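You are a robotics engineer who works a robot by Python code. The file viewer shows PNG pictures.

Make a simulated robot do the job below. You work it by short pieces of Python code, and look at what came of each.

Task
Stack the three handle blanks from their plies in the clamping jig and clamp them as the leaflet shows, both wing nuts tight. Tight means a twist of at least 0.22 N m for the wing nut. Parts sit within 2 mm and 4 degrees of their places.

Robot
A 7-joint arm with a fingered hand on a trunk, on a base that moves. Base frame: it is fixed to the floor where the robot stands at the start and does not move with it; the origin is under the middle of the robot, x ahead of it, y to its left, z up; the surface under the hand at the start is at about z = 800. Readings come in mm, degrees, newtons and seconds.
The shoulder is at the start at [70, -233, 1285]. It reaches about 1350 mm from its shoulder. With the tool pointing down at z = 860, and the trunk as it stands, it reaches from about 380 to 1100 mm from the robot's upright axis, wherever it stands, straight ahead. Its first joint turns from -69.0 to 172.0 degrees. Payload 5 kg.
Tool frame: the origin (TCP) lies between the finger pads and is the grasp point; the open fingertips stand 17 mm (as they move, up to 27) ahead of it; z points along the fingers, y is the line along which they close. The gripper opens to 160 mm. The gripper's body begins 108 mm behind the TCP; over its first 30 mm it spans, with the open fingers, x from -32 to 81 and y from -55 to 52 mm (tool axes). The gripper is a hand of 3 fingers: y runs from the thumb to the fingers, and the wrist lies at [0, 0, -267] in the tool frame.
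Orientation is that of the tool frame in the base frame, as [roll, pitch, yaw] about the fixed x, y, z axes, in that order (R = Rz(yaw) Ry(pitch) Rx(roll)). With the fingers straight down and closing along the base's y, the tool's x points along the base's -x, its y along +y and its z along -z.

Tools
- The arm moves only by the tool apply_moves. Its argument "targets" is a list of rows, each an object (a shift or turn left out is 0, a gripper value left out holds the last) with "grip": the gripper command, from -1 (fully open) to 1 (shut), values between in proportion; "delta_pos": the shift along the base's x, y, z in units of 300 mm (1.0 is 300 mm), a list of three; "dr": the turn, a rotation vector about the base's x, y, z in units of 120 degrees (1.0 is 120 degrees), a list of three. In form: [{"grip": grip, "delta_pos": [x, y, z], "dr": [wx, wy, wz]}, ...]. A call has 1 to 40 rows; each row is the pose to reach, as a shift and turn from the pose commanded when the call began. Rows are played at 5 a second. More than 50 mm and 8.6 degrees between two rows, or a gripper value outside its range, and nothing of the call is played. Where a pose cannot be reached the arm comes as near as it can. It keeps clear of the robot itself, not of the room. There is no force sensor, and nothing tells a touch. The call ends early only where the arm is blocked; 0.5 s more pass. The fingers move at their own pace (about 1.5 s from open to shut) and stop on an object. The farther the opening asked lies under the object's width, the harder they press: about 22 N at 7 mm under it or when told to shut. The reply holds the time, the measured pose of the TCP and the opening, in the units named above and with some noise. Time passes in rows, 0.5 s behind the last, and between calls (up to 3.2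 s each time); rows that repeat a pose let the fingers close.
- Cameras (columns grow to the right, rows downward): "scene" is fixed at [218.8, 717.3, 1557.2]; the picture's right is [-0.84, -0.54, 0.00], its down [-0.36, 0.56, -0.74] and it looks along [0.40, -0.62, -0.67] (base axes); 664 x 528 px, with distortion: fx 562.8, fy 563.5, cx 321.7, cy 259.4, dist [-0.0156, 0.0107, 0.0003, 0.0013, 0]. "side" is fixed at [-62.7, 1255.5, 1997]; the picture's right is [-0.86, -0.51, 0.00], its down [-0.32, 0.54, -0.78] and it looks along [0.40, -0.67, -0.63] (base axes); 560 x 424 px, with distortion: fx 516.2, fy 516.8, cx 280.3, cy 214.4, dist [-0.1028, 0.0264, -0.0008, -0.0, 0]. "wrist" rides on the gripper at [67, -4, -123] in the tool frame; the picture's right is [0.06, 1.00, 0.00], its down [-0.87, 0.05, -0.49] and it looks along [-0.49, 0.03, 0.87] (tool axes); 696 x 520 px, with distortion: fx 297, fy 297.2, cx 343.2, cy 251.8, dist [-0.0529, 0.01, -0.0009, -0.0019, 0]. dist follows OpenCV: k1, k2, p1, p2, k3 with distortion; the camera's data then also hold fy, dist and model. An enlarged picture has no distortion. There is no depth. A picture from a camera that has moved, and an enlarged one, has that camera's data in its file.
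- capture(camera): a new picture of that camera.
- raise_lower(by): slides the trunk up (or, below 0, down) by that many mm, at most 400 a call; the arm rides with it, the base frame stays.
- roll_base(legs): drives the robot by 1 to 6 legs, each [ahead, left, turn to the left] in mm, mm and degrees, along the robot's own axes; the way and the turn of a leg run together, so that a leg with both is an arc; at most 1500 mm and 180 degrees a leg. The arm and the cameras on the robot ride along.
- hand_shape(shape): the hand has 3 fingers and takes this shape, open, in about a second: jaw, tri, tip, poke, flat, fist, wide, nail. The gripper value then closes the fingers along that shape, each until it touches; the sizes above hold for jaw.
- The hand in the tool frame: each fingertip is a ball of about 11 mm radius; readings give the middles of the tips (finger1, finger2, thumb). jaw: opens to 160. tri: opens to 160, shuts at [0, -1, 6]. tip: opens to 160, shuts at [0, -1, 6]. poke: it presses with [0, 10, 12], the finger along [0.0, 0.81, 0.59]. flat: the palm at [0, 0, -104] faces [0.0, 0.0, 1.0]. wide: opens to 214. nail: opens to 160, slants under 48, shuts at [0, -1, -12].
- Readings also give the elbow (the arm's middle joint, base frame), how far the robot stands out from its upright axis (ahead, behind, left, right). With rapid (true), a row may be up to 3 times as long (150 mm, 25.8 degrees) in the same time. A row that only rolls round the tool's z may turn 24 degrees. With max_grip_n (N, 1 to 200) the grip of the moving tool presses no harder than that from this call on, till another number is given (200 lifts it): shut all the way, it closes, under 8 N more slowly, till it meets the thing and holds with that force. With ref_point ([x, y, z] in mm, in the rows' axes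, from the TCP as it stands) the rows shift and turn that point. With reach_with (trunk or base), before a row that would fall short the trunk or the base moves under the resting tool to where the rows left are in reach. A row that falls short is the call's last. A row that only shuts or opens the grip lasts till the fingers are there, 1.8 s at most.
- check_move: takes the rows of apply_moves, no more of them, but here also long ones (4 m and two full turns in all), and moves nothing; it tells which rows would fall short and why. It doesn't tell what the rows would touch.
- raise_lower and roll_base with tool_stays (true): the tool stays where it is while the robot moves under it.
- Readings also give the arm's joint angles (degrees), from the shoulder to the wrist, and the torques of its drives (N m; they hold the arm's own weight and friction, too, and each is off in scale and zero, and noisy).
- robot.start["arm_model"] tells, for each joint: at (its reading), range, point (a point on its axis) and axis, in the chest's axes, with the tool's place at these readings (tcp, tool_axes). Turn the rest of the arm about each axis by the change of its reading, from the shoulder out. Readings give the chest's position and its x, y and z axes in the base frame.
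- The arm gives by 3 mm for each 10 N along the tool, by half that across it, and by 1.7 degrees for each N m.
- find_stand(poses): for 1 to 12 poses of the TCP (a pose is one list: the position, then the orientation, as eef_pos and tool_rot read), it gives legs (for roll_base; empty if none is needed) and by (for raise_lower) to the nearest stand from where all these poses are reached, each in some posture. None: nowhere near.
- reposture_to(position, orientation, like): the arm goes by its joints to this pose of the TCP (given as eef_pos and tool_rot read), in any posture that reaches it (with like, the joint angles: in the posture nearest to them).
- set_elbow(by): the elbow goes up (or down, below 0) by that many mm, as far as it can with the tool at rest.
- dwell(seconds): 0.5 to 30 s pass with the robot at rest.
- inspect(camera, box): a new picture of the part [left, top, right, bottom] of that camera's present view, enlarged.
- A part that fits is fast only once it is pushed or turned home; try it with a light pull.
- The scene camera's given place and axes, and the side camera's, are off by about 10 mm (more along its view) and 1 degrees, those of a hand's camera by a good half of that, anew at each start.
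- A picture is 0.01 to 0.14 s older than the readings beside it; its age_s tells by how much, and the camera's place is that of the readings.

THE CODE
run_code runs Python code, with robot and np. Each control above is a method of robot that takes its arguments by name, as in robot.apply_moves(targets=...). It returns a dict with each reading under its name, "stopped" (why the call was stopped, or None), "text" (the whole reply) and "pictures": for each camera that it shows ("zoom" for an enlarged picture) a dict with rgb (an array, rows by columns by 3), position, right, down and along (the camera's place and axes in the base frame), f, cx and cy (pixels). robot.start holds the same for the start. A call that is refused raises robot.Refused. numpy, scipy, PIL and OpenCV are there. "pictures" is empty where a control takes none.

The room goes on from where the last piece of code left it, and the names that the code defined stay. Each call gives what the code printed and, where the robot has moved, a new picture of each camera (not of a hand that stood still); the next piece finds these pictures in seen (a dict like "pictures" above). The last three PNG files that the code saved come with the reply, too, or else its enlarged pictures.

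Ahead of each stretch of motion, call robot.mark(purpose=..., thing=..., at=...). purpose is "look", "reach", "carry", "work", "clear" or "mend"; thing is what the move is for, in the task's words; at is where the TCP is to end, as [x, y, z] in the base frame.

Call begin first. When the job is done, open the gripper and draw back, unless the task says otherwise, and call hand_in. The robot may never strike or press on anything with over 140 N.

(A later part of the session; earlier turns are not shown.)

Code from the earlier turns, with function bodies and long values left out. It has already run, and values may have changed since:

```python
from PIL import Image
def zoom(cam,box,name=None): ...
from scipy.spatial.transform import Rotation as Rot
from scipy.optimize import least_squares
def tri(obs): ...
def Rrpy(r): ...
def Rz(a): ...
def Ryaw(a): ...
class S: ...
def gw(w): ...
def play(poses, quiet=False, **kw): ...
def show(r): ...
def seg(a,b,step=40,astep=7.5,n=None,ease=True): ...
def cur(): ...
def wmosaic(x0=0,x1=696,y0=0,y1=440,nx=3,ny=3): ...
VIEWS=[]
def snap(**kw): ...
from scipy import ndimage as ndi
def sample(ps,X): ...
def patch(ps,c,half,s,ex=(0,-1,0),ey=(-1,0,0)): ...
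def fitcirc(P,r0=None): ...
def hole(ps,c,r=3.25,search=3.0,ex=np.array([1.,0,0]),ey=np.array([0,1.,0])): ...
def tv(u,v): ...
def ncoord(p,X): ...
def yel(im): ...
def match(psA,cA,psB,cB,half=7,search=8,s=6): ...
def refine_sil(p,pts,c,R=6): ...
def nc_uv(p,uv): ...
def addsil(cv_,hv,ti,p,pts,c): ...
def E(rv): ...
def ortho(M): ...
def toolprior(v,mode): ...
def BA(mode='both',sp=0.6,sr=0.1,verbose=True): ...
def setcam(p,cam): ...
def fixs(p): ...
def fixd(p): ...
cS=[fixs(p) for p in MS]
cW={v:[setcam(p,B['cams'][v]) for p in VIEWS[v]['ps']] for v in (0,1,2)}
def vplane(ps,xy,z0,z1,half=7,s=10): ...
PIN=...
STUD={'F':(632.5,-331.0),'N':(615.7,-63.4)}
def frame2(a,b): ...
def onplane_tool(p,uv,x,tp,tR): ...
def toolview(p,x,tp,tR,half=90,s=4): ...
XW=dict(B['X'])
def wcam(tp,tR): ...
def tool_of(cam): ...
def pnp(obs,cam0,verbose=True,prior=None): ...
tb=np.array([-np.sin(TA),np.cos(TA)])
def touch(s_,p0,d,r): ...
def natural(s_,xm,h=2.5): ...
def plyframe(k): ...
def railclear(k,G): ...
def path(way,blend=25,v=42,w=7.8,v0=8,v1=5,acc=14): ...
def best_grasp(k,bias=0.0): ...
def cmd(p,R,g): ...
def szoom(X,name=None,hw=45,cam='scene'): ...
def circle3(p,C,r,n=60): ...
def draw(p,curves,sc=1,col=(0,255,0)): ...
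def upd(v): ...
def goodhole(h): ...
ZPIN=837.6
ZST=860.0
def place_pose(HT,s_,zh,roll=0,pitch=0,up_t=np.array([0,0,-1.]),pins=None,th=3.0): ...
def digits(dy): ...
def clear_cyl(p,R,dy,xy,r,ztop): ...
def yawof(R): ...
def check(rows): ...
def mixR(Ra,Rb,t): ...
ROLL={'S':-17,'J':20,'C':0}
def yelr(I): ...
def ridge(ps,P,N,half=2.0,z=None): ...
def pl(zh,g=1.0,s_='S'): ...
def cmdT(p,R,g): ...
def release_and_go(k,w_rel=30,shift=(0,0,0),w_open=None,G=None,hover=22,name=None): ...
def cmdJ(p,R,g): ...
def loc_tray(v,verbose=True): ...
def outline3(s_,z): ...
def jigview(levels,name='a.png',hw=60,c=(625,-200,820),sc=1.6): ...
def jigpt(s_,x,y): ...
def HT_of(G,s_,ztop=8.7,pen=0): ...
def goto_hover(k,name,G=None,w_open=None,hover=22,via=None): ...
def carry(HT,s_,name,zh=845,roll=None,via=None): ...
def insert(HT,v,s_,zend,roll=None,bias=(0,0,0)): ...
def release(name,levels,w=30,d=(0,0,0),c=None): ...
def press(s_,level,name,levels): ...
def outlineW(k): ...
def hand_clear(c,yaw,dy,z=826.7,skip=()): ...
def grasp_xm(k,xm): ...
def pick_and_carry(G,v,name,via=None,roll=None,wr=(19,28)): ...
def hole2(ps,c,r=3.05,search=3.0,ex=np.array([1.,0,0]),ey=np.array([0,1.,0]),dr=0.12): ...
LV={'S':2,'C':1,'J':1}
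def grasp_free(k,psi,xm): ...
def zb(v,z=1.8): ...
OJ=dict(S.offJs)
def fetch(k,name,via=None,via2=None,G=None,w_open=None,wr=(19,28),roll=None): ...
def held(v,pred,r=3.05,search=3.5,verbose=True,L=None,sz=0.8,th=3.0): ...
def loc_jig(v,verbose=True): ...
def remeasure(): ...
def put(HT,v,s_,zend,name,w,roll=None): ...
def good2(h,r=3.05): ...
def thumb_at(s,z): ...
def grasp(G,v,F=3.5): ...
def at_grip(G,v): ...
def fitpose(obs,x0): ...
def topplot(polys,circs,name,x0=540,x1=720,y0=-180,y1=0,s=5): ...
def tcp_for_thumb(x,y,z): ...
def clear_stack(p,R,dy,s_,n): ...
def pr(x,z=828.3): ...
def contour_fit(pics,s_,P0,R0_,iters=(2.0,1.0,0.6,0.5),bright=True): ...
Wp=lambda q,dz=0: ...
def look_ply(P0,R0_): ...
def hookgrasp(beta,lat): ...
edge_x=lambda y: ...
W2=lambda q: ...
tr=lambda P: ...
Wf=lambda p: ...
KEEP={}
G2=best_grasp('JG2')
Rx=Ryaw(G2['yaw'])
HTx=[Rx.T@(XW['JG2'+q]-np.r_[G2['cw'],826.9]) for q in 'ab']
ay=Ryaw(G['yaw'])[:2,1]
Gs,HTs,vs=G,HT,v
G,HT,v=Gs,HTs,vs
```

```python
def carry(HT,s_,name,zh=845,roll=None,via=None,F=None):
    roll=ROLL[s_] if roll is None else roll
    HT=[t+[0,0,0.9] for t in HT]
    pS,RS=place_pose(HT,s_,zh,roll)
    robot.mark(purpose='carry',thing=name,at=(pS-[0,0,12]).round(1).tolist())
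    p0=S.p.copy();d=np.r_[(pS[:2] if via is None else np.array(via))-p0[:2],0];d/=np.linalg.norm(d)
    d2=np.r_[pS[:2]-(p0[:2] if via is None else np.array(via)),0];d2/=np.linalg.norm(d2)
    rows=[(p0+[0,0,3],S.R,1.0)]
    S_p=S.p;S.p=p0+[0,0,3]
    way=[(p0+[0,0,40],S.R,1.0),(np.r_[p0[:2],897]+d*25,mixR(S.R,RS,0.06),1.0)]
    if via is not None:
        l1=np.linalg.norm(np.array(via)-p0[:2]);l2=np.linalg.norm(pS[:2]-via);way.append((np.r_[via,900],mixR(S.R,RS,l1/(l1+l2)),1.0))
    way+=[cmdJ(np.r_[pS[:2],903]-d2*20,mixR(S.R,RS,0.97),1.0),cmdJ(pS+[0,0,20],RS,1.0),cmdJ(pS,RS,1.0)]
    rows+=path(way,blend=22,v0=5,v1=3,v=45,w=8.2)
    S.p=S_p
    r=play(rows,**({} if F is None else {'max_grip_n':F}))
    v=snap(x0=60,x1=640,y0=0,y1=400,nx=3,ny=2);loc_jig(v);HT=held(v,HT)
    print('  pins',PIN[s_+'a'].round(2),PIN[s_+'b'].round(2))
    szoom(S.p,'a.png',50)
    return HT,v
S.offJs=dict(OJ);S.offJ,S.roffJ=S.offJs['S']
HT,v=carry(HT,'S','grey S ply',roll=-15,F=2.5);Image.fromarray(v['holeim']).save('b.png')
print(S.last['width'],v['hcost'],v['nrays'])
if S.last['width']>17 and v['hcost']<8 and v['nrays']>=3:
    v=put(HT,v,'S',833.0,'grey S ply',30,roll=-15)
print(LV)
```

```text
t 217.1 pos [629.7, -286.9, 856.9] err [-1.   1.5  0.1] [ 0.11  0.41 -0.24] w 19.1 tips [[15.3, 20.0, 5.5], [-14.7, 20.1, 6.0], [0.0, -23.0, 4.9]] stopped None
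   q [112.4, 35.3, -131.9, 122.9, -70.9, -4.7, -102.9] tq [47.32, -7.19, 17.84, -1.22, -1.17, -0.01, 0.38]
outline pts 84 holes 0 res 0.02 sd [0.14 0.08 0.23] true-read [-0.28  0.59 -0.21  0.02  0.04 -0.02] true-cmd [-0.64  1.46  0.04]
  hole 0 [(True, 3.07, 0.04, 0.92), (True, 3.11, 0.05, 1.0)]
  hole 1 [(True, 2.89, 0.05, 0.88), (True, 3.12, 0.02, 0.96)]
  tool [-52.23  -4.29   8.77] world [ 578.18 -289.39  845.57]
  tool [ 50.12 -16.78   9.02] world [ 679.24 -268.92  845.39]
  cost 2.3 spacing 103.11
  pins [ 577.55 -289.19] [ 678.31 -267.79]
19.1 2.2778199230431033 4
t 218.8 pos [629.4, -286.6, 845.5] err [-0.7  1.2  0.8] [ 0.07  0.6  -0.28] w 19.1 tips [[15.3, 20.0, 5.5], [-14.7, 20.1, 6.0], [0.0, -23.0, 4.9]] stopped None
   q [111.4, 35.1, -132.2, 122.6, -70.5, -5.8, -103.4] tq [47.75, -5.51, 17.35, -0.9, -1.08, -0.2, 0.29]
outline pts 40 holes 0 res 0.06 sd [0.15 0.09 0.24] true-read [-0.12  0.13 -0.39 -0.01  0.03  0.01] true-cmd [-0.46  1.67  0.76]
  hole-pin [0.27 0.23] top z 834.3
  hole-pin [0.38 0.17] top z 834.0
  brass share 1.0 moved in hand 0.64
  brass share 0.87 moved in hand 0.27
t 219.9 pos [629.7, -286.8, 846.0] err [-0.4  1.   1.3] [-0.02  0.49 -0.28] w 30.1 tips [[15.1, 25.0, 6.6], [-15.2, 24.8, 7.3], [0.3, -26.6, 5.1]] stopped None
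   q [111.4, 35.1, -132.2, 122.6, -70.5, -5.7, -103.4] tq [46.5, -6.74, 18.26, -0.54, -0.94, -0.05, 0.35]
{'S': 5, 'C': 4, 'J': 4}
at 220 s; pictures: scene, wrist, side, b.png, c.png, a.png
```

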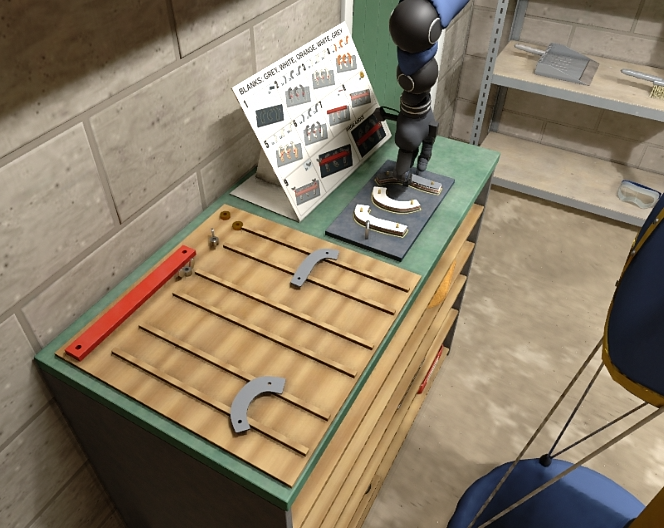

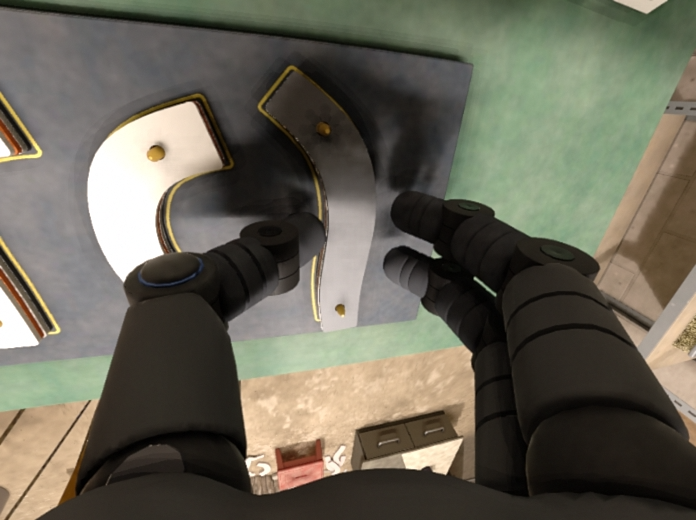

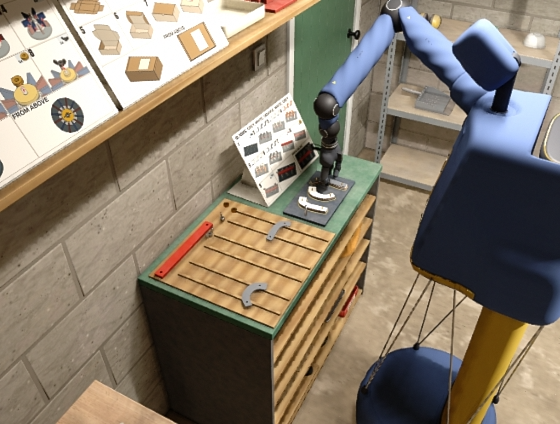

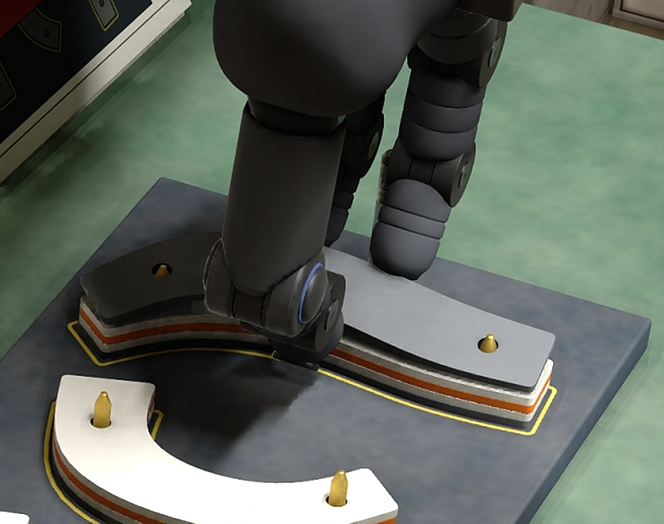

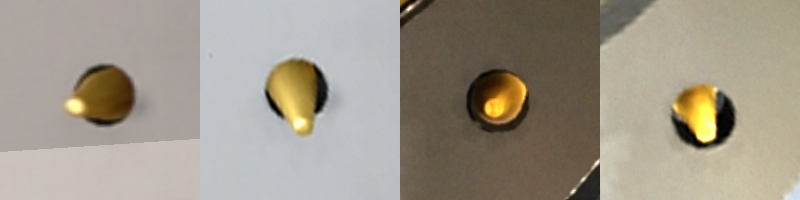

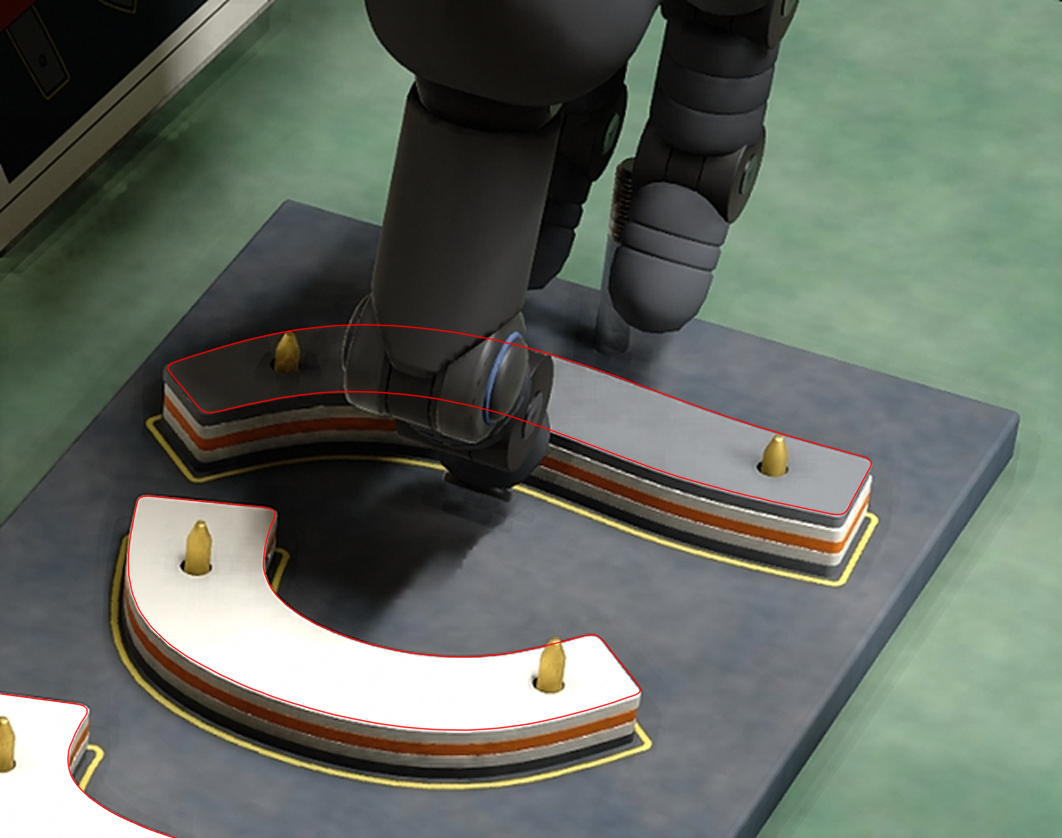

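```python
G=best_grasp('JG2');print(hand_clear(G['cw'],G['yaw'],G['w']+12+22))
S.offT=np.array([1.5,1.5,1.6])
G,v=goto_hover('JG2','grey J ply',G=G,w_open=G['w']+12,hover=20)
print(S.last['fingertips'])
if len(v['obs'])>=1 and np.linalg.norm(v['tp'][:2]-G['cw'])<3:
    HT,v=grasp(G,v,F=2.8)
    zin=np.mean([t[2] for t in HT]);print('in-hand z',zin,S.last['width'])
    if zin<7.8 and 18<S.last['width']<28:
        S.offJs=dict(OJ);S.offJ,S.roffJ=S.offJs['J']
        HT,v=carry(HT,'J','grey J ply',roll=14.5);Image.fromarray(v['holeim']).save('b.png')
        print(S.last['width'],v['hcost'],v['nrays'])
        if S.last['width']>17 and v['hcost']<8 and v['nrays']>=3:
            v=put(HT,v,'J',833.4,'grey J ply',29,roll=14.5)
    else: szoom(S.p,'a.png',45)
print(LV)
```

```text
{'f1-JG2': 4.2, 'f1-rail': 1.7, 'f2-JG2': 4.7, 'f2-rail': 1.5, 't-JG2': 5.7, 't-rail': 15.1}
t 223.8 pos [668.2, 63.3, 843.9] err [ 0.7  1.6 -0.5] [0.21 0.12 0.14] w 34.7 tips [[15.1, 28.7, 6.5], [-15.4, 28.2, 6.5], [-0.9, -29.7, 4.5]] stopped None
   q [99.4, 13.2, -112.1, 105.8, -68.8, 3.2, -2.1] tq [53.36, 1.52, 21.06, -1.72, 0.16, 0.02, 0.52]
marks 2 {'JG2a': 0.0, 'JG2b': 0.0} 
 true-read [-0.07  0.25  0.46] true-cmd [1.51 1.48 0.51] [0.18 0.07 0.12]
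  aim [669.   63.2] is [669.   63.2 844.9]
[[15.1, 28.7, 6.5], [-15.4, 28.2, 6.5], [-0.9, -29.7, 4.5]]
t 225.6 pos [667.1, 64.3, 827.6] err [-0.4  2.7  3.5] [ 0.17  0.17 -0.05] w 21.8 tips [[14.9, 21.1, 6.4], [-15.1, 24.1, 7.5], [0.0, -22.6, 4.8]] stopped None
   q [98.0, 13.1, -112.7, 105.1, -68.2, 2.1, -2.2] tq [52.53, 0.74, 19.77, -1.28, -0.21, -0.18, 0.46]
no marks
marks 0 {} 
 true-read [ 0.45 -0.21  0.12] true-cmd [0.15 1.76 3.98] [ 0.14  0.13 -0.03]
   a True moved [-3.5 -0.1  0. ]
   b True moved [ 1.5 -1.   0. ]
  tcp z 828.08 scale 0.9922 [array([-45.94,   7.38,   7.39]), array([41.74, 12.81,  7.45])]
in-hand z 7.4191394075016746 21.8
t 229.5 pos [620.6, -112.0, 857.2] err [0.8 0.1 0.9] [ 0.03  0.63 -0.23] w 21.0 tips [[14.5, 19.4, 7.6], [-14.8, 21.5, 6.9], [0.0, -22.6, 4.8]] stopped None
   q [104.2, 40.7, -119.9, 123.6, -52.7, -0.6, -100.4] tq [47.49, -3.15, 21.42, 0.66, 1.02, 0.01, 0.49]
outline pts 17 holes 0 res 0.03 sd [0.28 0.14 0.3 ] true-read [-0.48  0.84  0.75 -0.03  0.02 -0.01] true-cmd [0.02 1.76 1.46]
  hole 0 [(True, 3.09, 0.03, 0.96), (True, 3.07, 0.02, 0.92)]
  hole 1 [(True, 3.06, 0.06, 0.67), (True, 3.09, 0.03, 0.9)]
  tool [-46.06   6.42   8.1 ] world [ 573.81 -114.09  847.67]
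  tool [41.6  13.03  8.49] world [ 661.42 -121.23  846.78]
  cost 3.6 spacing 87.91
  pins [ 574.38 -115.26] [ 662.04 -121.  ]
21.0 3.552445733595065 4
t 231.0 pos [619.9, -111.1, 845.1] err [0.1 1.8 1.1] [ 0.02  0.4  -0.05] w 21.0 tips [[14.5, 19.4, 7.6], [-14.8, 21.5, 6.9], [0.0, -22.6, 4.8]] stopped None
   q [103.2, 40.7, -120.3, 123.4, -52.2, -2.0, -102.0] tq [45.5, -2.99, 20.79, 0.18, 0.97, 0.14, 0.42]
outline pts 11 holes 0 res 0.03 sd [0.47 0.15 0.59] true-read [-0.45 -0.42  0.04 -0.01  0.01 -0.02] true-cmd [-0.86  1.16  1.59]
  hole-pin [-1.22 -1.08] top z 835.0
  hole-pin [-1.15 -0.92] top z 835.2
  brass share 0.72 moved in hand 0.08
  brass share 0.87 moved in hand 0.16
NOT RELEASED
{'S': 5, 'C': 4, 'J': 4}
at 231 s; pictures: scene, wrist, side, a.png, b.png, c.png
```

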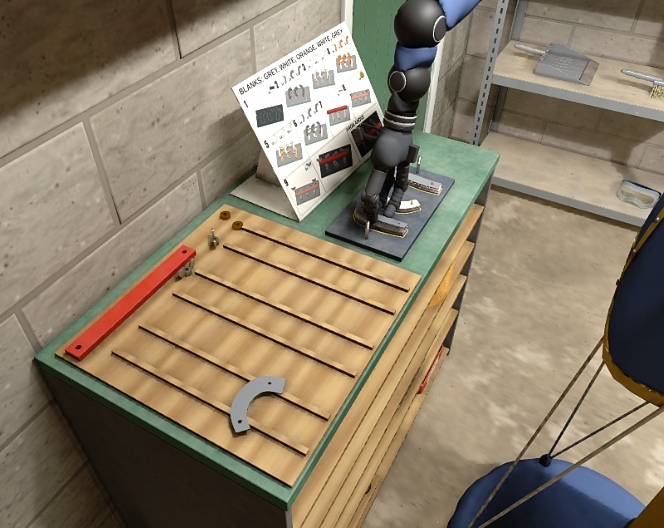

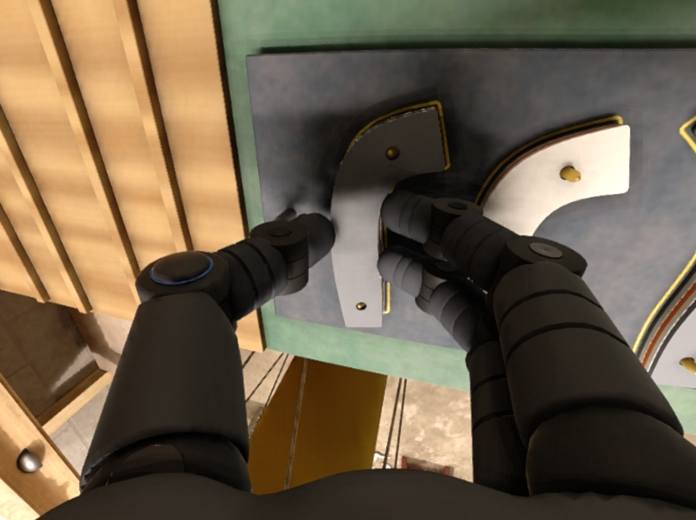

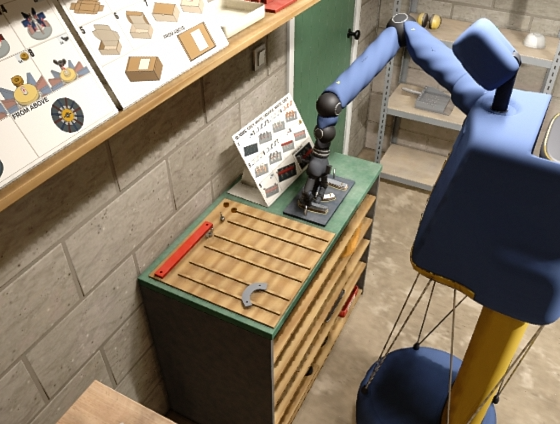

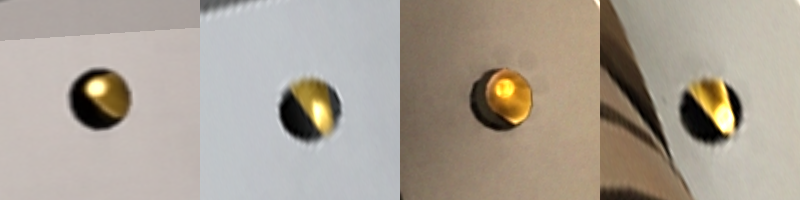

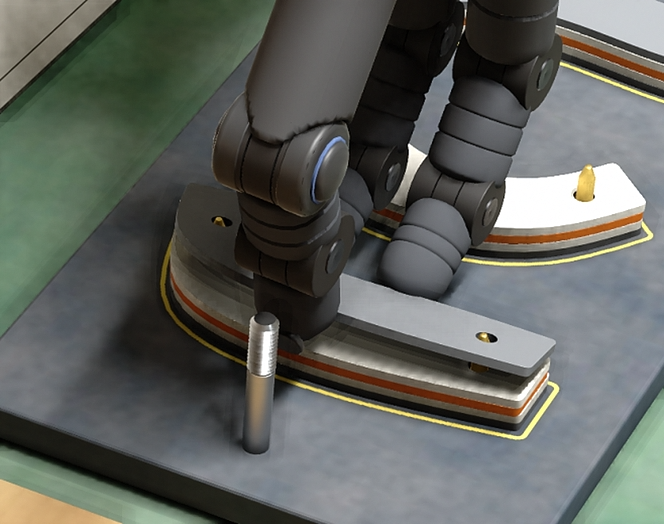

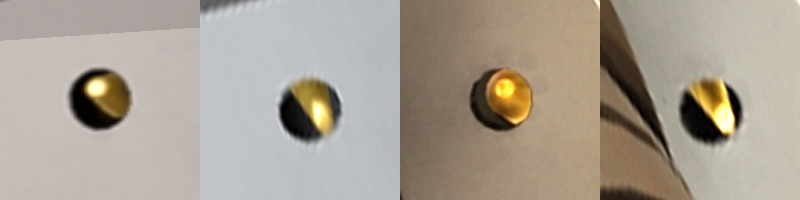

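```python
LV['J']=5
release('grey J ply',LV,w=29,d=np.array([0.9,0.9,-0.9]))
```

```text
t 232.4 pos [621.1, -109.2, 844.9] err [0.4 2.8 1.8] [ 0.02  0.4  -0.05] w 27.3 tips [[15.1, 25.9, 6.9], [-14.9, 25.8, 6.7], [0.5, -26.6, 5.1]] stopped None
   q [103.1, 40.6, -120.3, 123.2, -52.1, -2.1, -102.0] tq [45.51, -3.35, 20.63, 1.27, 0.92, 0.01, 0.41]
at 232 s; pictures: scene, wrist, side, a.png
```

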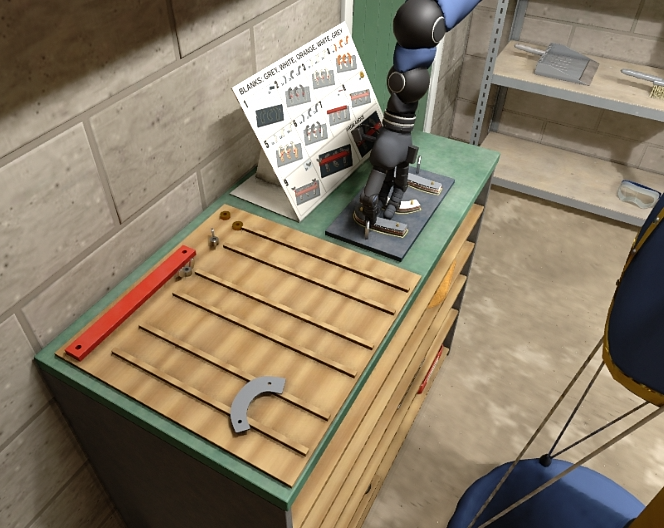

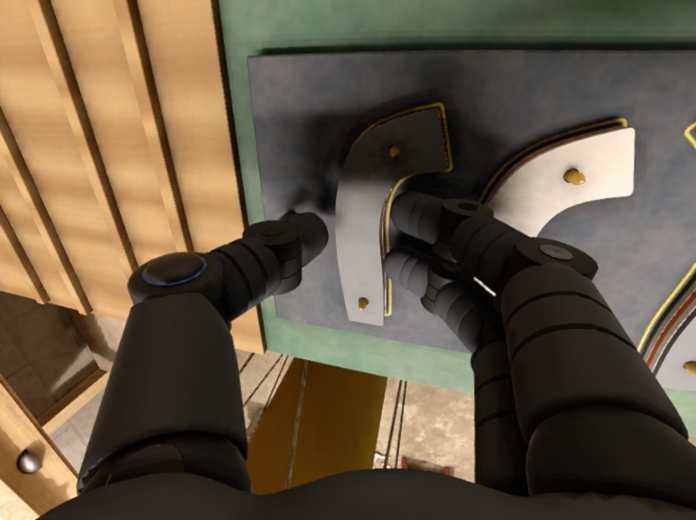

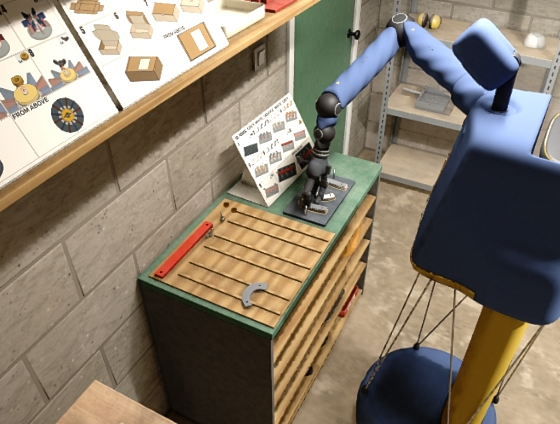

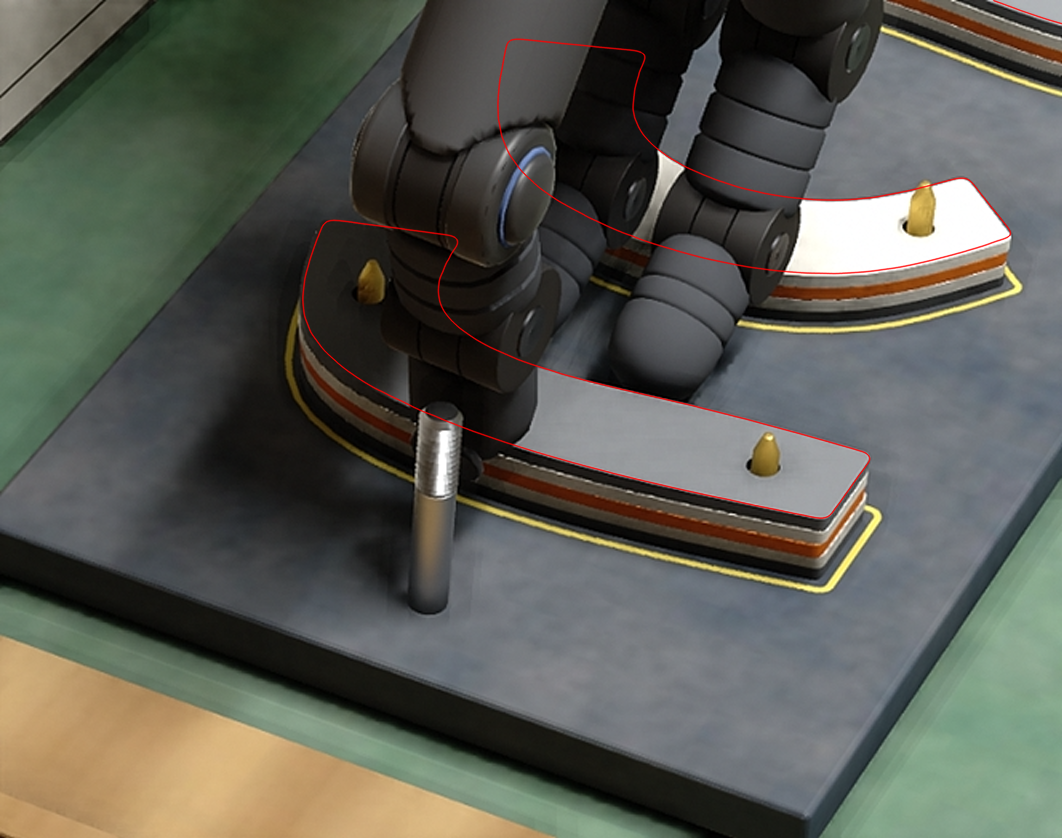

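```python
remeasure()
o,e,n=plyframe('CG2');Wf=lambda p:o+p[0]*e+p[1]*n
for xm in (3.5,2.5,1.5,0.5,-0.5):
    G=grasp_xm('CG2',xm);print(xm,'psi',round(G['psi'],1),'w',round(G['w'],1),G['dev'],'rail',railclear('CG2',G),'cw',G['cw'].round(1),round(G['yaw'],1),hand_clear(G['cw'],G['yaw'],G['w']+12+22),hand_clear(G['cw'],G['yaw'],G['w']+12+22,z=831.5))
    Rx=Ryaw(G['yaw']);HTx=[Rx.T@(XW['CG2'+q]-np.r_[G['cw'],827.6]) for q in 'ab']
    p_,R_=place_pose(HTx,'C',832,7)
    print('    ',[[clear_stack(p_,R_,dy,s_,LV[s_]) for s_ in 'JCS'] for dy in (49,64)],[min(clear_cyl(p_,R_,dy,PIN[k],2.5,ZPIN) for k in PIN) for dy in (49,64)])
szoom([575,365,820],'a.png',50)
```

```text
CG2 [array([-0.1, -0.1]), array([-0.1, -0. ])]
3.5 psi -13.9 w 31.1 [35, -54, 5] rail [np.float64(12.5), np.float64(12.5), np.float64(12.8)] cw [582.1 354.7] 78.5 {'f1-CG2': 2.6, 'f1-rail': 3.4, 'f2-CG2': 3.6, 'f2-rail': 0.9, 't-CG2': 5.7, 't-rail': 0.4} {'f1-CG2': 3.7, 'f1-rail': 5.3, 'f2-CG2': 4.7, 'f2-rail': 3.2, 't-CG2': 6.9, 't-rail': 3.0}
     [[(15.0, 't'), (0.4, 'f'), (35.7, 'fm')], [(11.0, 't'), (3.6, 'f'), (30.8, 'fm')]] [(8.7, 'f'), (14.3, 'f')]
2.5 psi -9.5 w 30.2 [31, -55, 7] rail [np.float64(11.3), np.float64(13.2), np.float64(18.1)] cw [582.6 357.9] 83.0 {'f1-CG2': 2.4, 'f1-rail': 3.7, 'f2-CG2': 3.7, 'f2-rail': 0.1, 't-CG2': 5.7, 't-rail': 5.8} {'f1-CG2': 3.5, 'f1-rail': 5.6, 'f2-CG2': 4.8, 'f2-rail': 2.5, 't-CG2': 6.9, 't-rail': 7.7}
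     [[(18.5, 't'), (0.7, 'f'), (36.3, 'fm')], [(15.3, 't'), (3.8, 'f'), (31.4, 'fm')]] [(9.0, 'f'), (13.9, 'f')]
1.5 psi -5.7 w 29.5 [34, -45, 4] rail [np.float64(10.1), np.float64(14.1), np.float64(22.6)] cw [582.8 360.6] 86.7 {'f1-CG2': 2.4, 'f1-rail': 4.2, 'f2-CG2': 3.8, 'f2-rail': -0.7, 't-CG2': 5.7, 't-rail': 10.5} {'f1-CG2': 3.5, 'f1-rail': 6.1, 'f2-CG2': 4.8, 'f2-rail': 1.9, 't-CG2': 6.9, 't-rail': 12.0}
     [[(21.9, 't'), (0.9, 'f'), (36.9, 'fm')], [(19.4, 't'), (4.0, 'f'), (32.0, 'fm')]] [(9.5, 'f'), (13.8, 'f')]
0.5 psi -2.4 w 29.0 [32, -48, 4] rail [np.float64(9.1), np.float64(15.0), np.float64(26.7)] cw [582.8 363.2] 90.1 {'f1-CG2': 2.6, 'f1-rail': 4.8, 'f2-CG2': 3.8, 'f2-rail': -1.4, 't-CG2': 5.7, 't-rail': 14.8} {'f1-CG2': 3.7, 'f1-rail': 6.6, 'f2-CG2': 4.8, 'f2-rail': 1.3, 't-CG2': 6.9, 't-rail': 16.1}
     [[(25.3, 't'), (1.0, 'f'), (37.5, 'fm')], [(22.8, 't'), (4.3, 'f'), (32.5, 'fm')]] [(10.2, 'f'), (13.6, 'f')]
-0.5 psi 0.7 w 28.6 [31, -43, 1] rail [np.float64(8.0), np.float64(16.0), np.float64(23.5)] cw [582.7 365.6] 93.1 {'f1-CG2': 2.8, 'f1-rail': 5.5, 'f2-CG2': 3.8, 'f2-rail': -2.1, 't-CG2': 5.7, 't-rail': 12.1} {'f1-CG2': 3.9, 'f1-rail': 7.2, 'f2-CG2': 4.8, 'f2-rail': 0.8, 't-CG2': 6.9, 't-rail': 13.6}
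     [[(28.6, 't'), (1.1, 'f'), (38.1, 'fm')], [(22.4, 't'), (4.6, 'f'), (33.1, 'fm')]] [(10.2, 'f'), (13.4, 'f')]
at 232 s; pictures: a.png
```

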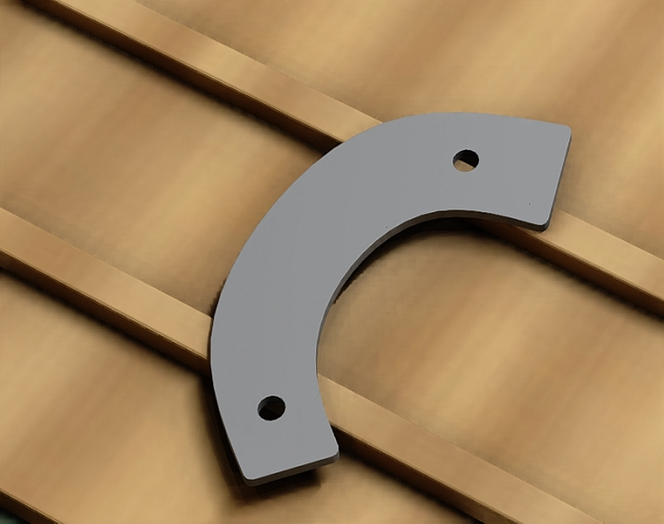

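```python
G=grasp_xm('CG2',1.0);G['cw']=G['cw']-2.5*tb;wo=G['w']+15
print(hand_clear(G['cw'],G['yaw'],wo+22))
S.offT=np.array([1.8,1.0,1.6])
G,v=goto_hover('CG2','grey C ply',G=G,w_open=wo,hover=20)
print(S.last['fingertips'])
if len(v['obs'])>=1 and np.linalg.norm(v['tp'][:2]-G['cw'])<3:
    HT,v=grasp(G,v,F=3.0)
    zin=np.mean([t[2] for t in HT]);print('in-hand z',zin,S.last['width'])
    if zin<7.9 and 21<S.last['width']<32:
        S.offJs=dict(OJ);S.offJ,S.roffJ=S.offJs['C']
        HT,v=carry(HT,'C','grey C ply');Image.fromarray(v['holeim']).save('b.png')
        print(S.last['width'],v['hcost'],v['nrays'])
        if S.last['width']>17 and v['hcost']<8 and v['nrays']>=3:
            v=put(HT,v,'C',832.0,'grey C ply',42)
    else: szoom(S.p,'a.png',45)
print(LV)
```

```text
{'f1-CG2': 0.8, 'f1-rail': 2.2, 'f2-CG2': 6.3, 'f2-rail': 1.1, 't-CG2': 7.3, 't-rail': 10.0}
t 237.0 pos [580.5, 358.8, 845.8] err [-0.6  0.4  1.4] [ 0.28 -0.04  0.03] w 43.3 tips [[14.9, 30.6, 6.4], [-14.8, 32.2, 6.6], [-0.9, -33.9, 4.4]] stopped None
   q [98.3, -16.0, -108.9, 87.3, -69.2, 8.6, 15.2] tq [48.48, 5.1, 21.2, -2.7, -0.04, 0.19, 0.39]
marks 1 {'CG2b': 0.0} 
 true-read [ 1.53 -0.13  0.54] true-cmd [1.86 0.46 2.17] [ 0.29 -0.05  0.12]
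  aim [582.9 359.4] is [583.  358.9 846.6]
[[14.9, 30.6, 6.4], [-14.8, 32.2, 6.6], [-0.9, -33.9, 4.4]]
t 239.3 pos [582.3, 359.4, 826.1] err [1.2 0.7 2. ] [ 0.28 -0.25  0.03] w 29.3 tips [[15.5, 25.2, 5.1], [-15.1, 24.8, 5.1], [-0.1, -25.3, 5.1]] stopped None
   q [97.0, -16.4, -110.0, 86.6, -68.6, 7.5, 14.9] tq [47.74, 3.58, 20.84, -1.61, 0.49, 0.36, 0.55]
no marks
marks 0 {} 
 true-read [ 1.5 -0.7  0.4] true-cmd [ 2.7  -0.12  2.53] [ 0.27 -0.3   0.04]
   a True moved [-0.7 -2.6  0. ]
   b True moved [ 4.  -2.1  0. ]
  tcp z 826.63 scale 1.0008 [array([-40.59,  22.06,   7.04]), array([35.34, 11.73,  7.09])]
in-hand z 7.0635208929337665 29.3
t 244.1 pos [629.6, -184.9, 856.0] err [2.3 1.6 0.5] [ 0.12  0.44 -0.19] w 28.8 tips [[15.5, 25.2, 5.1], [-15.1, 24.8, 5.1], [0.2, -25.0, 5.4]] stopped None
   q [108.5, 41.9, -124.7, 122.1, -57.6, 2.3, -98.9] tq [45.06, -5.8, 20.15, -0.27, 0.4, 0.21, 0.44]
outline pts 53 holes 0 res 0.03 sd [0.11 0.13 0.13] true-read [-0.75  0.56 -0.31 -0.04  0.02 -0.  ] true-cmd [0.68 1.83 0.56]
  hole 0 [(True, 3.07, 0.02, 0.96), (True, 3.1, 0.03, 0.92)]
  hole 1 [(True, 3.09, 0.03, 0.88), (False, 2.86, 0.09, 0.56)]
  tool [-40.59  22.44   8.15] world [ 585.51 -202.43  845.97]
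  tool [35.28 11.99  7.93] world [ 662.   -198.47  846.04]
  cost 3.5 spacing 76.59
  pins [ 584.96 -202.28] [ 661.38 -198.36]
28.8 3.489248827215534 3
t 245.7 pos [626.9, -185.2, 843.4] err [-0.2  1.4  1.1] [ 0.28  0.39 -0.16] w 28.8 tips [[15.5, 25.2, 5.1], [-15.1, 24.8, 5.1], [0.2, -25.0, 5.4]] stopped None
   q [107.4, 41.8, -124.9, 121.8, -57.1, 1.3, -99.3] tq [45.75, -4.83, 19.96, 0.26, 0.33, -0.03, 0.52]
outline pts 53 holes 0 res 0.03 sd [0.09 0.09 0.12] true-read [ 0.37  0.4   0.53 -0.03  0.01 -0.05] true-cmd [-0.19  1.77  1.65]
  hole-pin [-0.47 -0.23] top z 833.9
  hole-pin [-0.39 -0.26] top z 833.9
  brass share 0.98 moved in hand 0.22
  brass share 0.98 moved in hand 0.03
t 247.6 pos [626.0, -185.6, 844.2] err [-1.1  1.   1.9] [ 0.28  0.39 -0.16] w 41.6 tips [[15.6, 31.0, 5.7], [-14.6, 31.1, 5.7], [0.1, -32.9, 4.6]] stopped None
   q [107.5, 41.9, -124.9, 121.8, -57.1, 1.3, -99.4] tq [45.4, -5.06, 19.65, 0.08, 0.56, 0.12, 0.38]
{'S': 5, 'C': 5, 'J': 5}
at 248 s; pictures: scene, wrist, side, b.png, c.png, a.png
```

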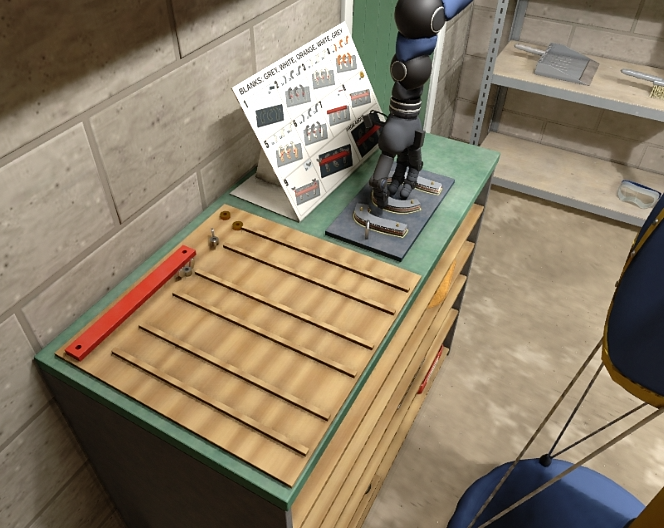

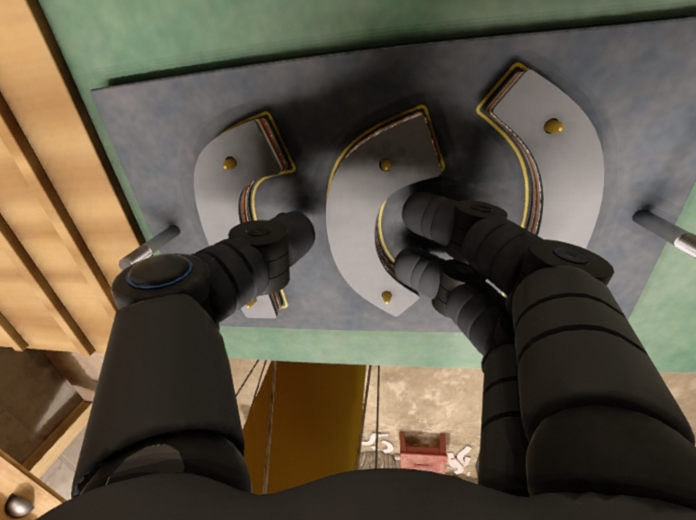

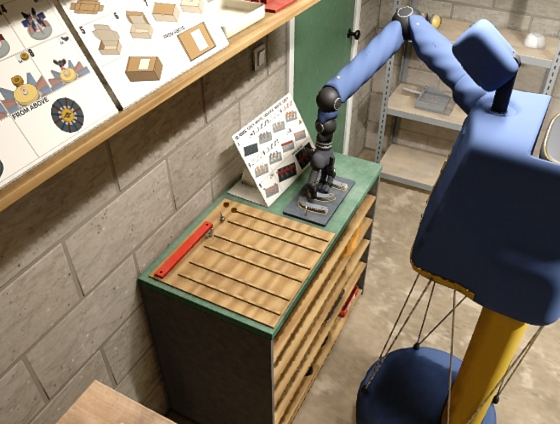

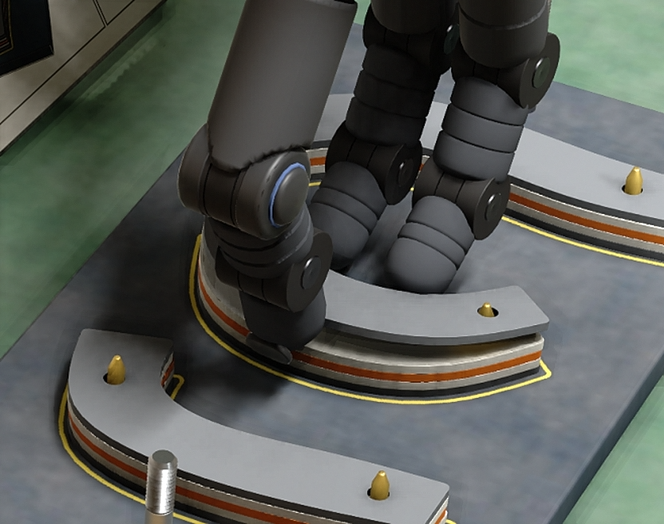

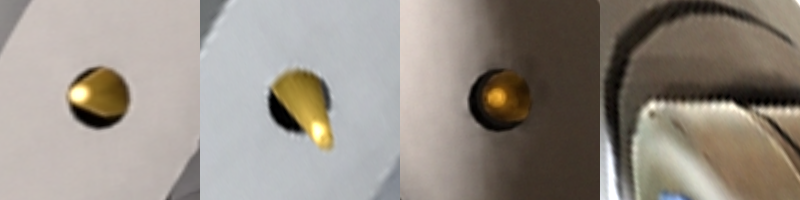

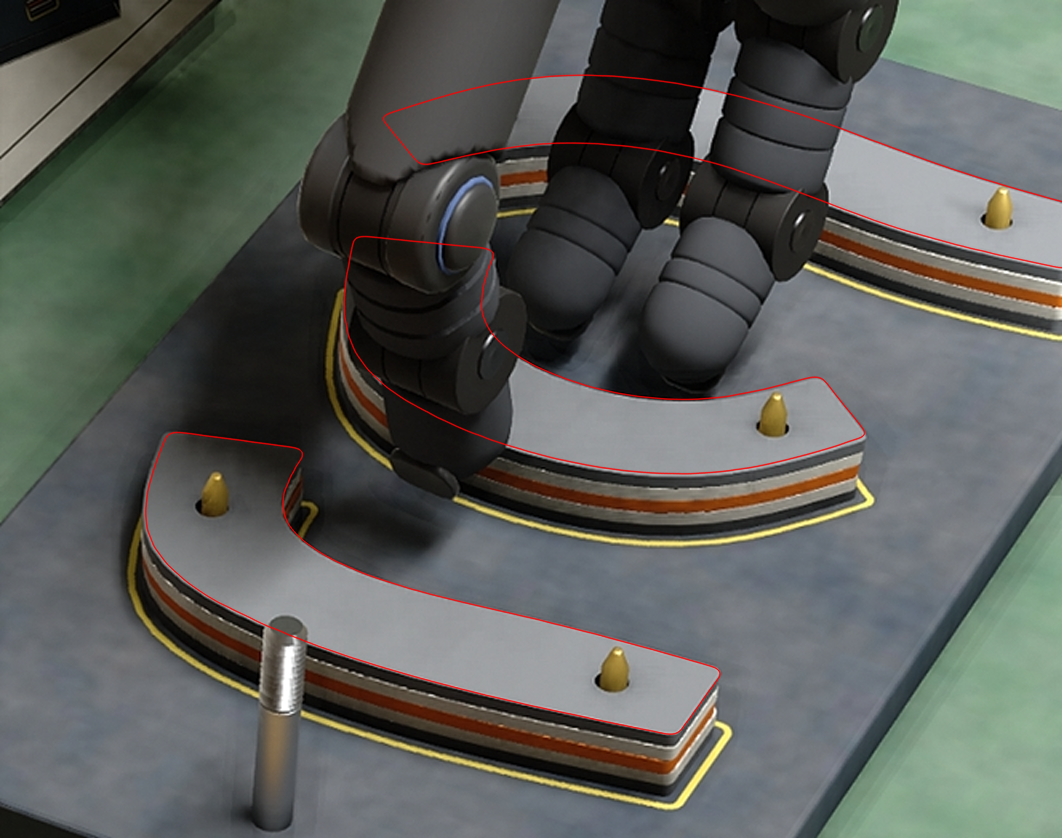

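```python
vj=snap(x0=60,x1=696,y0=10,y1=380,nx=3,ny=2);loc_jig(vj)
KEEP['j2']=dict(v=vj,N=setcam(zoom('wrist',[95,200,211,287]),vj['cam']),F=setcam(zoom('wrist',[590,190,696,277]),vj['cam']))
tiles=[];SV={'N':[],'F':[]}
for k in 'NF':
    views=[[szoom([*STUD[k],838],hw=22)],[szoom([*STUD[k],838],hw=16,cam='side')],[KEEP['j1'][k]],[KEEP['j2'][k]],cS]+[cW[i] for i in range(4)]
    row_=[]
    for ps in views:
        im,ok,a,z,n=vplane(ps,STUD[k],810,866,half=8,s=7)
        im=np.clip(im*min(3,220/max(1,np.percentile(im,97))),0,255).astype(np.uint8).copy()
        for q in (-3.8,3.8): im[::6,int((q+8)*7)]=(255,0,0)
        row_.append(im);SV[k].append(ps)
    tiles.append(np.hstack(row_))
Image.fromarray(np.vstack(tiles)).save('a.png')
```

```text
outline pts 73 holes 0 res 0.03 sd [0.09 0.07 0.12] true-read [-0.39  0.26 -0.04 -0.    0.03 -0.07] true-cmd [-0.21  1.03  1.89]
at 248 s; pictures: a.png
```

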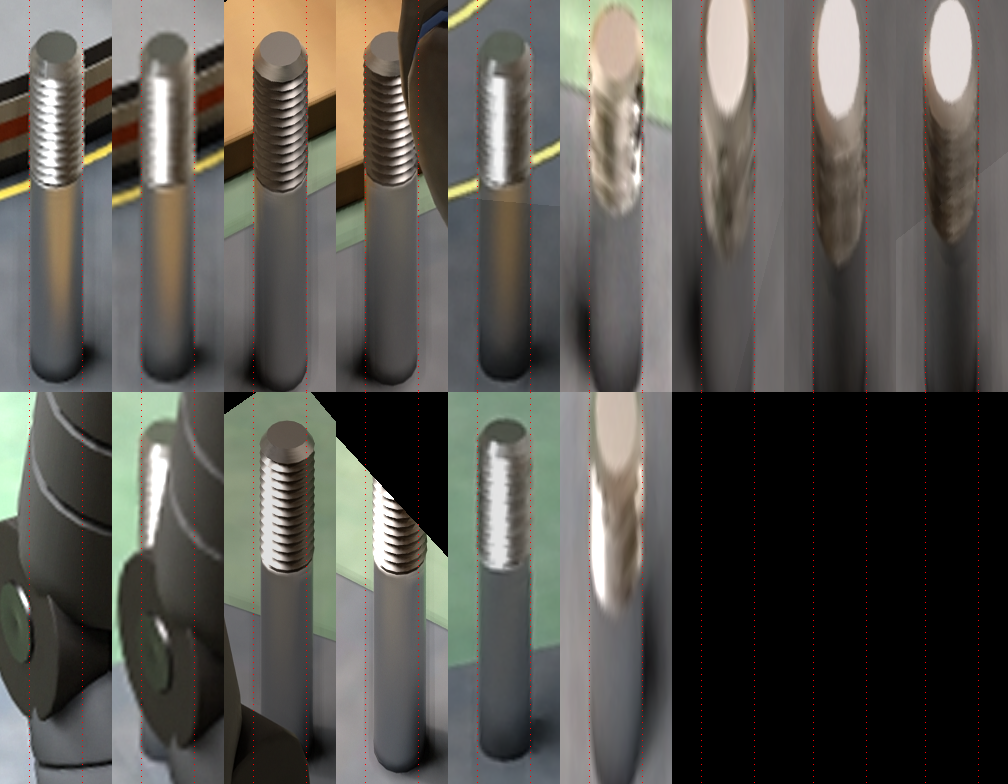

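```python
def stud_edges(ps,xy,z0,z1,r=3.75):
    im,ok,a,z,n=vplane(ps,xy,z0,z1,half=7,s=20)
    if ok.mean()<0.99: return None
    g=np.linalg.norm(ndi.gaussian_filter1d(im,2,axis=1,order=1),axis=2);g=np.median(g,0)
    best=None
    for i in np.where(np.abs(a+r)<1.6)[0]:
        for j in np.where(np.abs(a-a[i]-2*r)<0.35)[0]:
            s=min(g[i],g[j])+0.2*(g[i]+g[j])
            if best is None or s>best[0]:best=(s,i,j)
    s,i,j=best
    return (a[i]+a[j])/2,a[j]-a[i],min(g[i],g[j]),n
for k in 'NF':
    L=[]
    views=[('S',SV[k][0]),('D',SV[k][1]),('cS',cS),('j1',[KEEP['j1'][k]]),('j2',[KEEP['j2'][k]])]+[('w%d'%i,cW[i]) for i in range(4)]
    views+=[('v%d'%i,[setcam(q,vv['cam']) for q in vv['ps']]) for i,vv in enumerate(VIEWS) if 'cam' in vv and vv['cp'][1]<0]
    for nm,ps in views:
        for z0,z1 in ((820,836),(846,856)):
            o=stud_edges(ps,STUD[k],z0,z1)
            if o and o[2]>0.9 and 7.3<o[1]<7.8: L.append((nm,z0,*o))
    A=np.array([l[5] for l in L]);b=np.array([l[2] for l in L])
    o=least_squares(lambda x:A@x-b,[0,0],loss='cauchy',f_scale=0.12)
    print(k,np.array(STUD[k])+o.x,len(L),'dia',np.median([l[3] for l in L]).round(2))
    print([(l[0],l[1],round(float(np.degrees(np.arctan2(l[5][1],l[5][0])))),round(float(e),2)) for l,e in zip(L,o.fun)])
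    globals()['st'+k]=np.array(STUD[k])+o.x
print(np.linalg.norm(stN-stF))
pb=szoom([882,305,820],'a.png',95)
```

```text
N [615.75796088 -63.15706449] 43 dia 7.5
[('S', 820, 27, 0.04), ('D', 820, 27, 0.26), ('cS', 820, 27, 0.01), ('j1', 820, -149, -0.25), ('j2', 820, -149, 0.0), ('w0', 820, 171, -0.02), ('w0', 846, 171, -0.15), ('w1', 846, -178, -0.09), ('w2', 820, -67, -0.05), ('w2', 846, -67, 0.15), ('w3', 820, -59, -0.0), ('w3', 846, -59, 0.12), ('v14', 820, -146, -0.01), ('v15', 820, -146, -0.01), ('v16', 820, -145, 0.01), ('v19', 820, -137, -0.08), ('v19', 846, -137, -0.03), ('v20', 820, -136, -0.16), ('v27', 820, -148, 0.02), ('v28', 820, -150, 0.1), ('v28', 846, -150, -0.02), ('v31', 820, -136, 0.11), ('v32', 820, -134, 0.14), ('v35', 820, -135, -0.01), ('v39', 820, -149, 0.03), ('v40', 820, -150, 0.03), ('v40', 846, -150, -0.02), ('v54', 820, -136, -0.06), ('v56', 846, -177, 1.48), ('v58', 846, -169, -0.0), ('v59', 846, -165, -0.04), ('v63', 820, 137, 0.02), ('v63', 846, 137, 0.02), ('v64', 820, 139, 0.22), ('v64', 846, 139, 0.19), ('v67', 820, -152, 0.03), ('v68', 820, -149, 0.0), ('v68', 846, -149, 0.03), ('v79', 820, -149, 0.02), ('v79', 846, -149, -0.03), ('v80', 820, -149, 0.18), ('v80', 846, -149, 0.13), ('v81', 820, -149, 0.1)]
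F [ 633.20923642 -332.42813055] 17 dia 7.4
[('cS', 820, 21, 0.04), ('j1', 820, -18, 0.12), ('j1', 846, -18, -0.06), ('j2', 820, -25, 0.1), ('w0', 820, 25, -0.0), ('w0', 846, 25, -0.2), ('v14', 846, -18, -0.16), ('v27', 820, -25, 0.05), ('v27', 846, -25, -0.0), ('v39', 846, -24, -0.14), ('v45', 820, -13, 0.08), ('v45', 846, -13, -0.02), ('v63', 820, 11, -0.0), ('v63', 846, 11, 0.05), ('v67', 846, -17, -0.08), ('v79', 820, -26, -0.04), ('v81', 820, -25, 0.05)]
269.8359761663709
at 248 s; pictures: a.png
```

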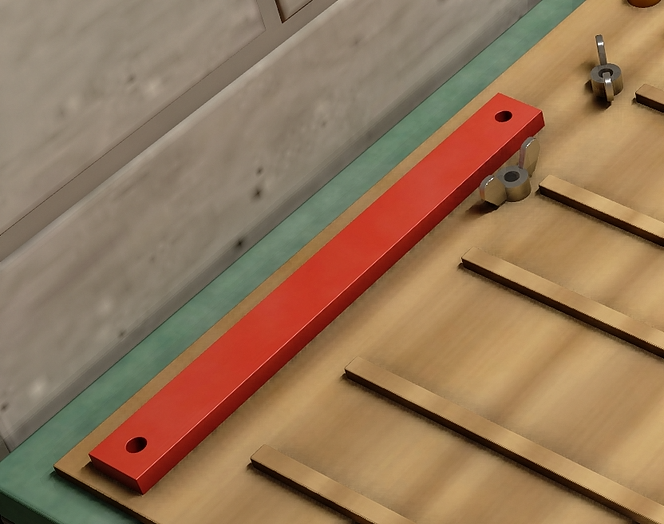

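```python
STUD['N']=tuple(stN);STUD['F']=tuple(stF)
def tri_hole(X0,r,views,search=4,verbose=True):
    X=np.array(X0,float)
    for it in range(2):
        rays=[]
        for nm,ps,sg in views:
            h=hole2(ps,X,r,search if it==0 else 1.5,dr=0.2)
            if h is not None and h[3]>0.55 and abs(h[1]-r)<0.5:
                d=h[0]-ps[0]['position'];rays.append((nm,ps[0]['position'],d/np.linalg.norm(d),sg,h))
        o=least_squares(lambda x:np.concatenate([np.cross(d,x-C)/sg for nm,C,d,sg,h in rays]+[[(x[2]-X0[2])/1.0]]),X,loss='soft_l1');X=o.x
    if verbose: print(X.round(2),[(nm,round(float(h[1]),2),round(h[3],2),round(float(np.linalg.norm(np.cross(d,X-C))),2)) for nm,C,d,sg,h in rays])
    return X
wv=[('v%d'%i,[setcam(q,vv['cam']) for q in vv['ps']],0.2) for i,vv in enumerate(VIEWS) if 'cam' in vv and vv['cp'][0]>700 and vv['cp'][1]>0]
BH={}
for k,X in (('n',[890,170.5,820.5]),('f',[873,440,820.5])):
    views=[('S',[szoom(X,hw=16)],0.15),('D',[szoom(X,hw=12,cam='side')],0.3),('h1',[KEEP['h1']['bar']],0.1)]+wv
    BH[k]=tri_hole(X,4.75,views)
print(np.linalg.norm(BH['n']-BH['f']))
ps=[szoom(X,hw=45) for X in ([890,190,820],[882,305,820],[873,420,820])]
eb=(BH['f']-BH['n']);eb[2]=0;eb/=np.linalg.norm(eb);nb=np.array([eb[1],-eb[0],0]);mb=(BH['f']+BH['n'])/2
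a=(np.arange(int(330*3))+0.5)/3-165;b=(np.arange(90*3)+0.5)/3-45
im=sample(ps,mb+a[None,:,None]*(-eb)+b[:,None,None]*(-nb))[0].astype(np.uint8).copy()
for q in (-16,16): im[int((q+45)*3),::6]=(0,255,0)
for q in (-149,149): im[::6,int((q+165)*3)]=(0,255,0)
Image.fromarray(im).save('a.png');print(mb,eb,nb)
robot.capture(camera='side');zoom('side',[100,130,300,290],'b.png');
```

```text
[889.01 171.55 820.52] [('S', 4.79, np.float64(0.98), 0.11), ('D', 4.73, np.float64(0.85), 0.23), ('h1', 4.81, np.float64(0.94), 0.02), ('v17', 4.75, np.float64(1.0), 0.09), ('v65', 4.79, np.float64(0.96), 0.03), ('v66', 4.78, np.float64(0.94), 0.41), ('v69', 4.65, np.float64(0.73), 0.18), ('v70', 4.66, np.float64(0.92), 0.41)]
[871.68 440.48 820.37] [('S', 4.8, np.float64(1.0), 0.03), ('D', 4.76, np.float64(1.0), 0.12)]
269.4881228687911
[880.3446095  306.01581096 820.44457753] [-0.0642846   0.99793161  0.        ] [0.99793161 0.0642846  0.        ]
at 248 s; pictures: a.png, b.png
```

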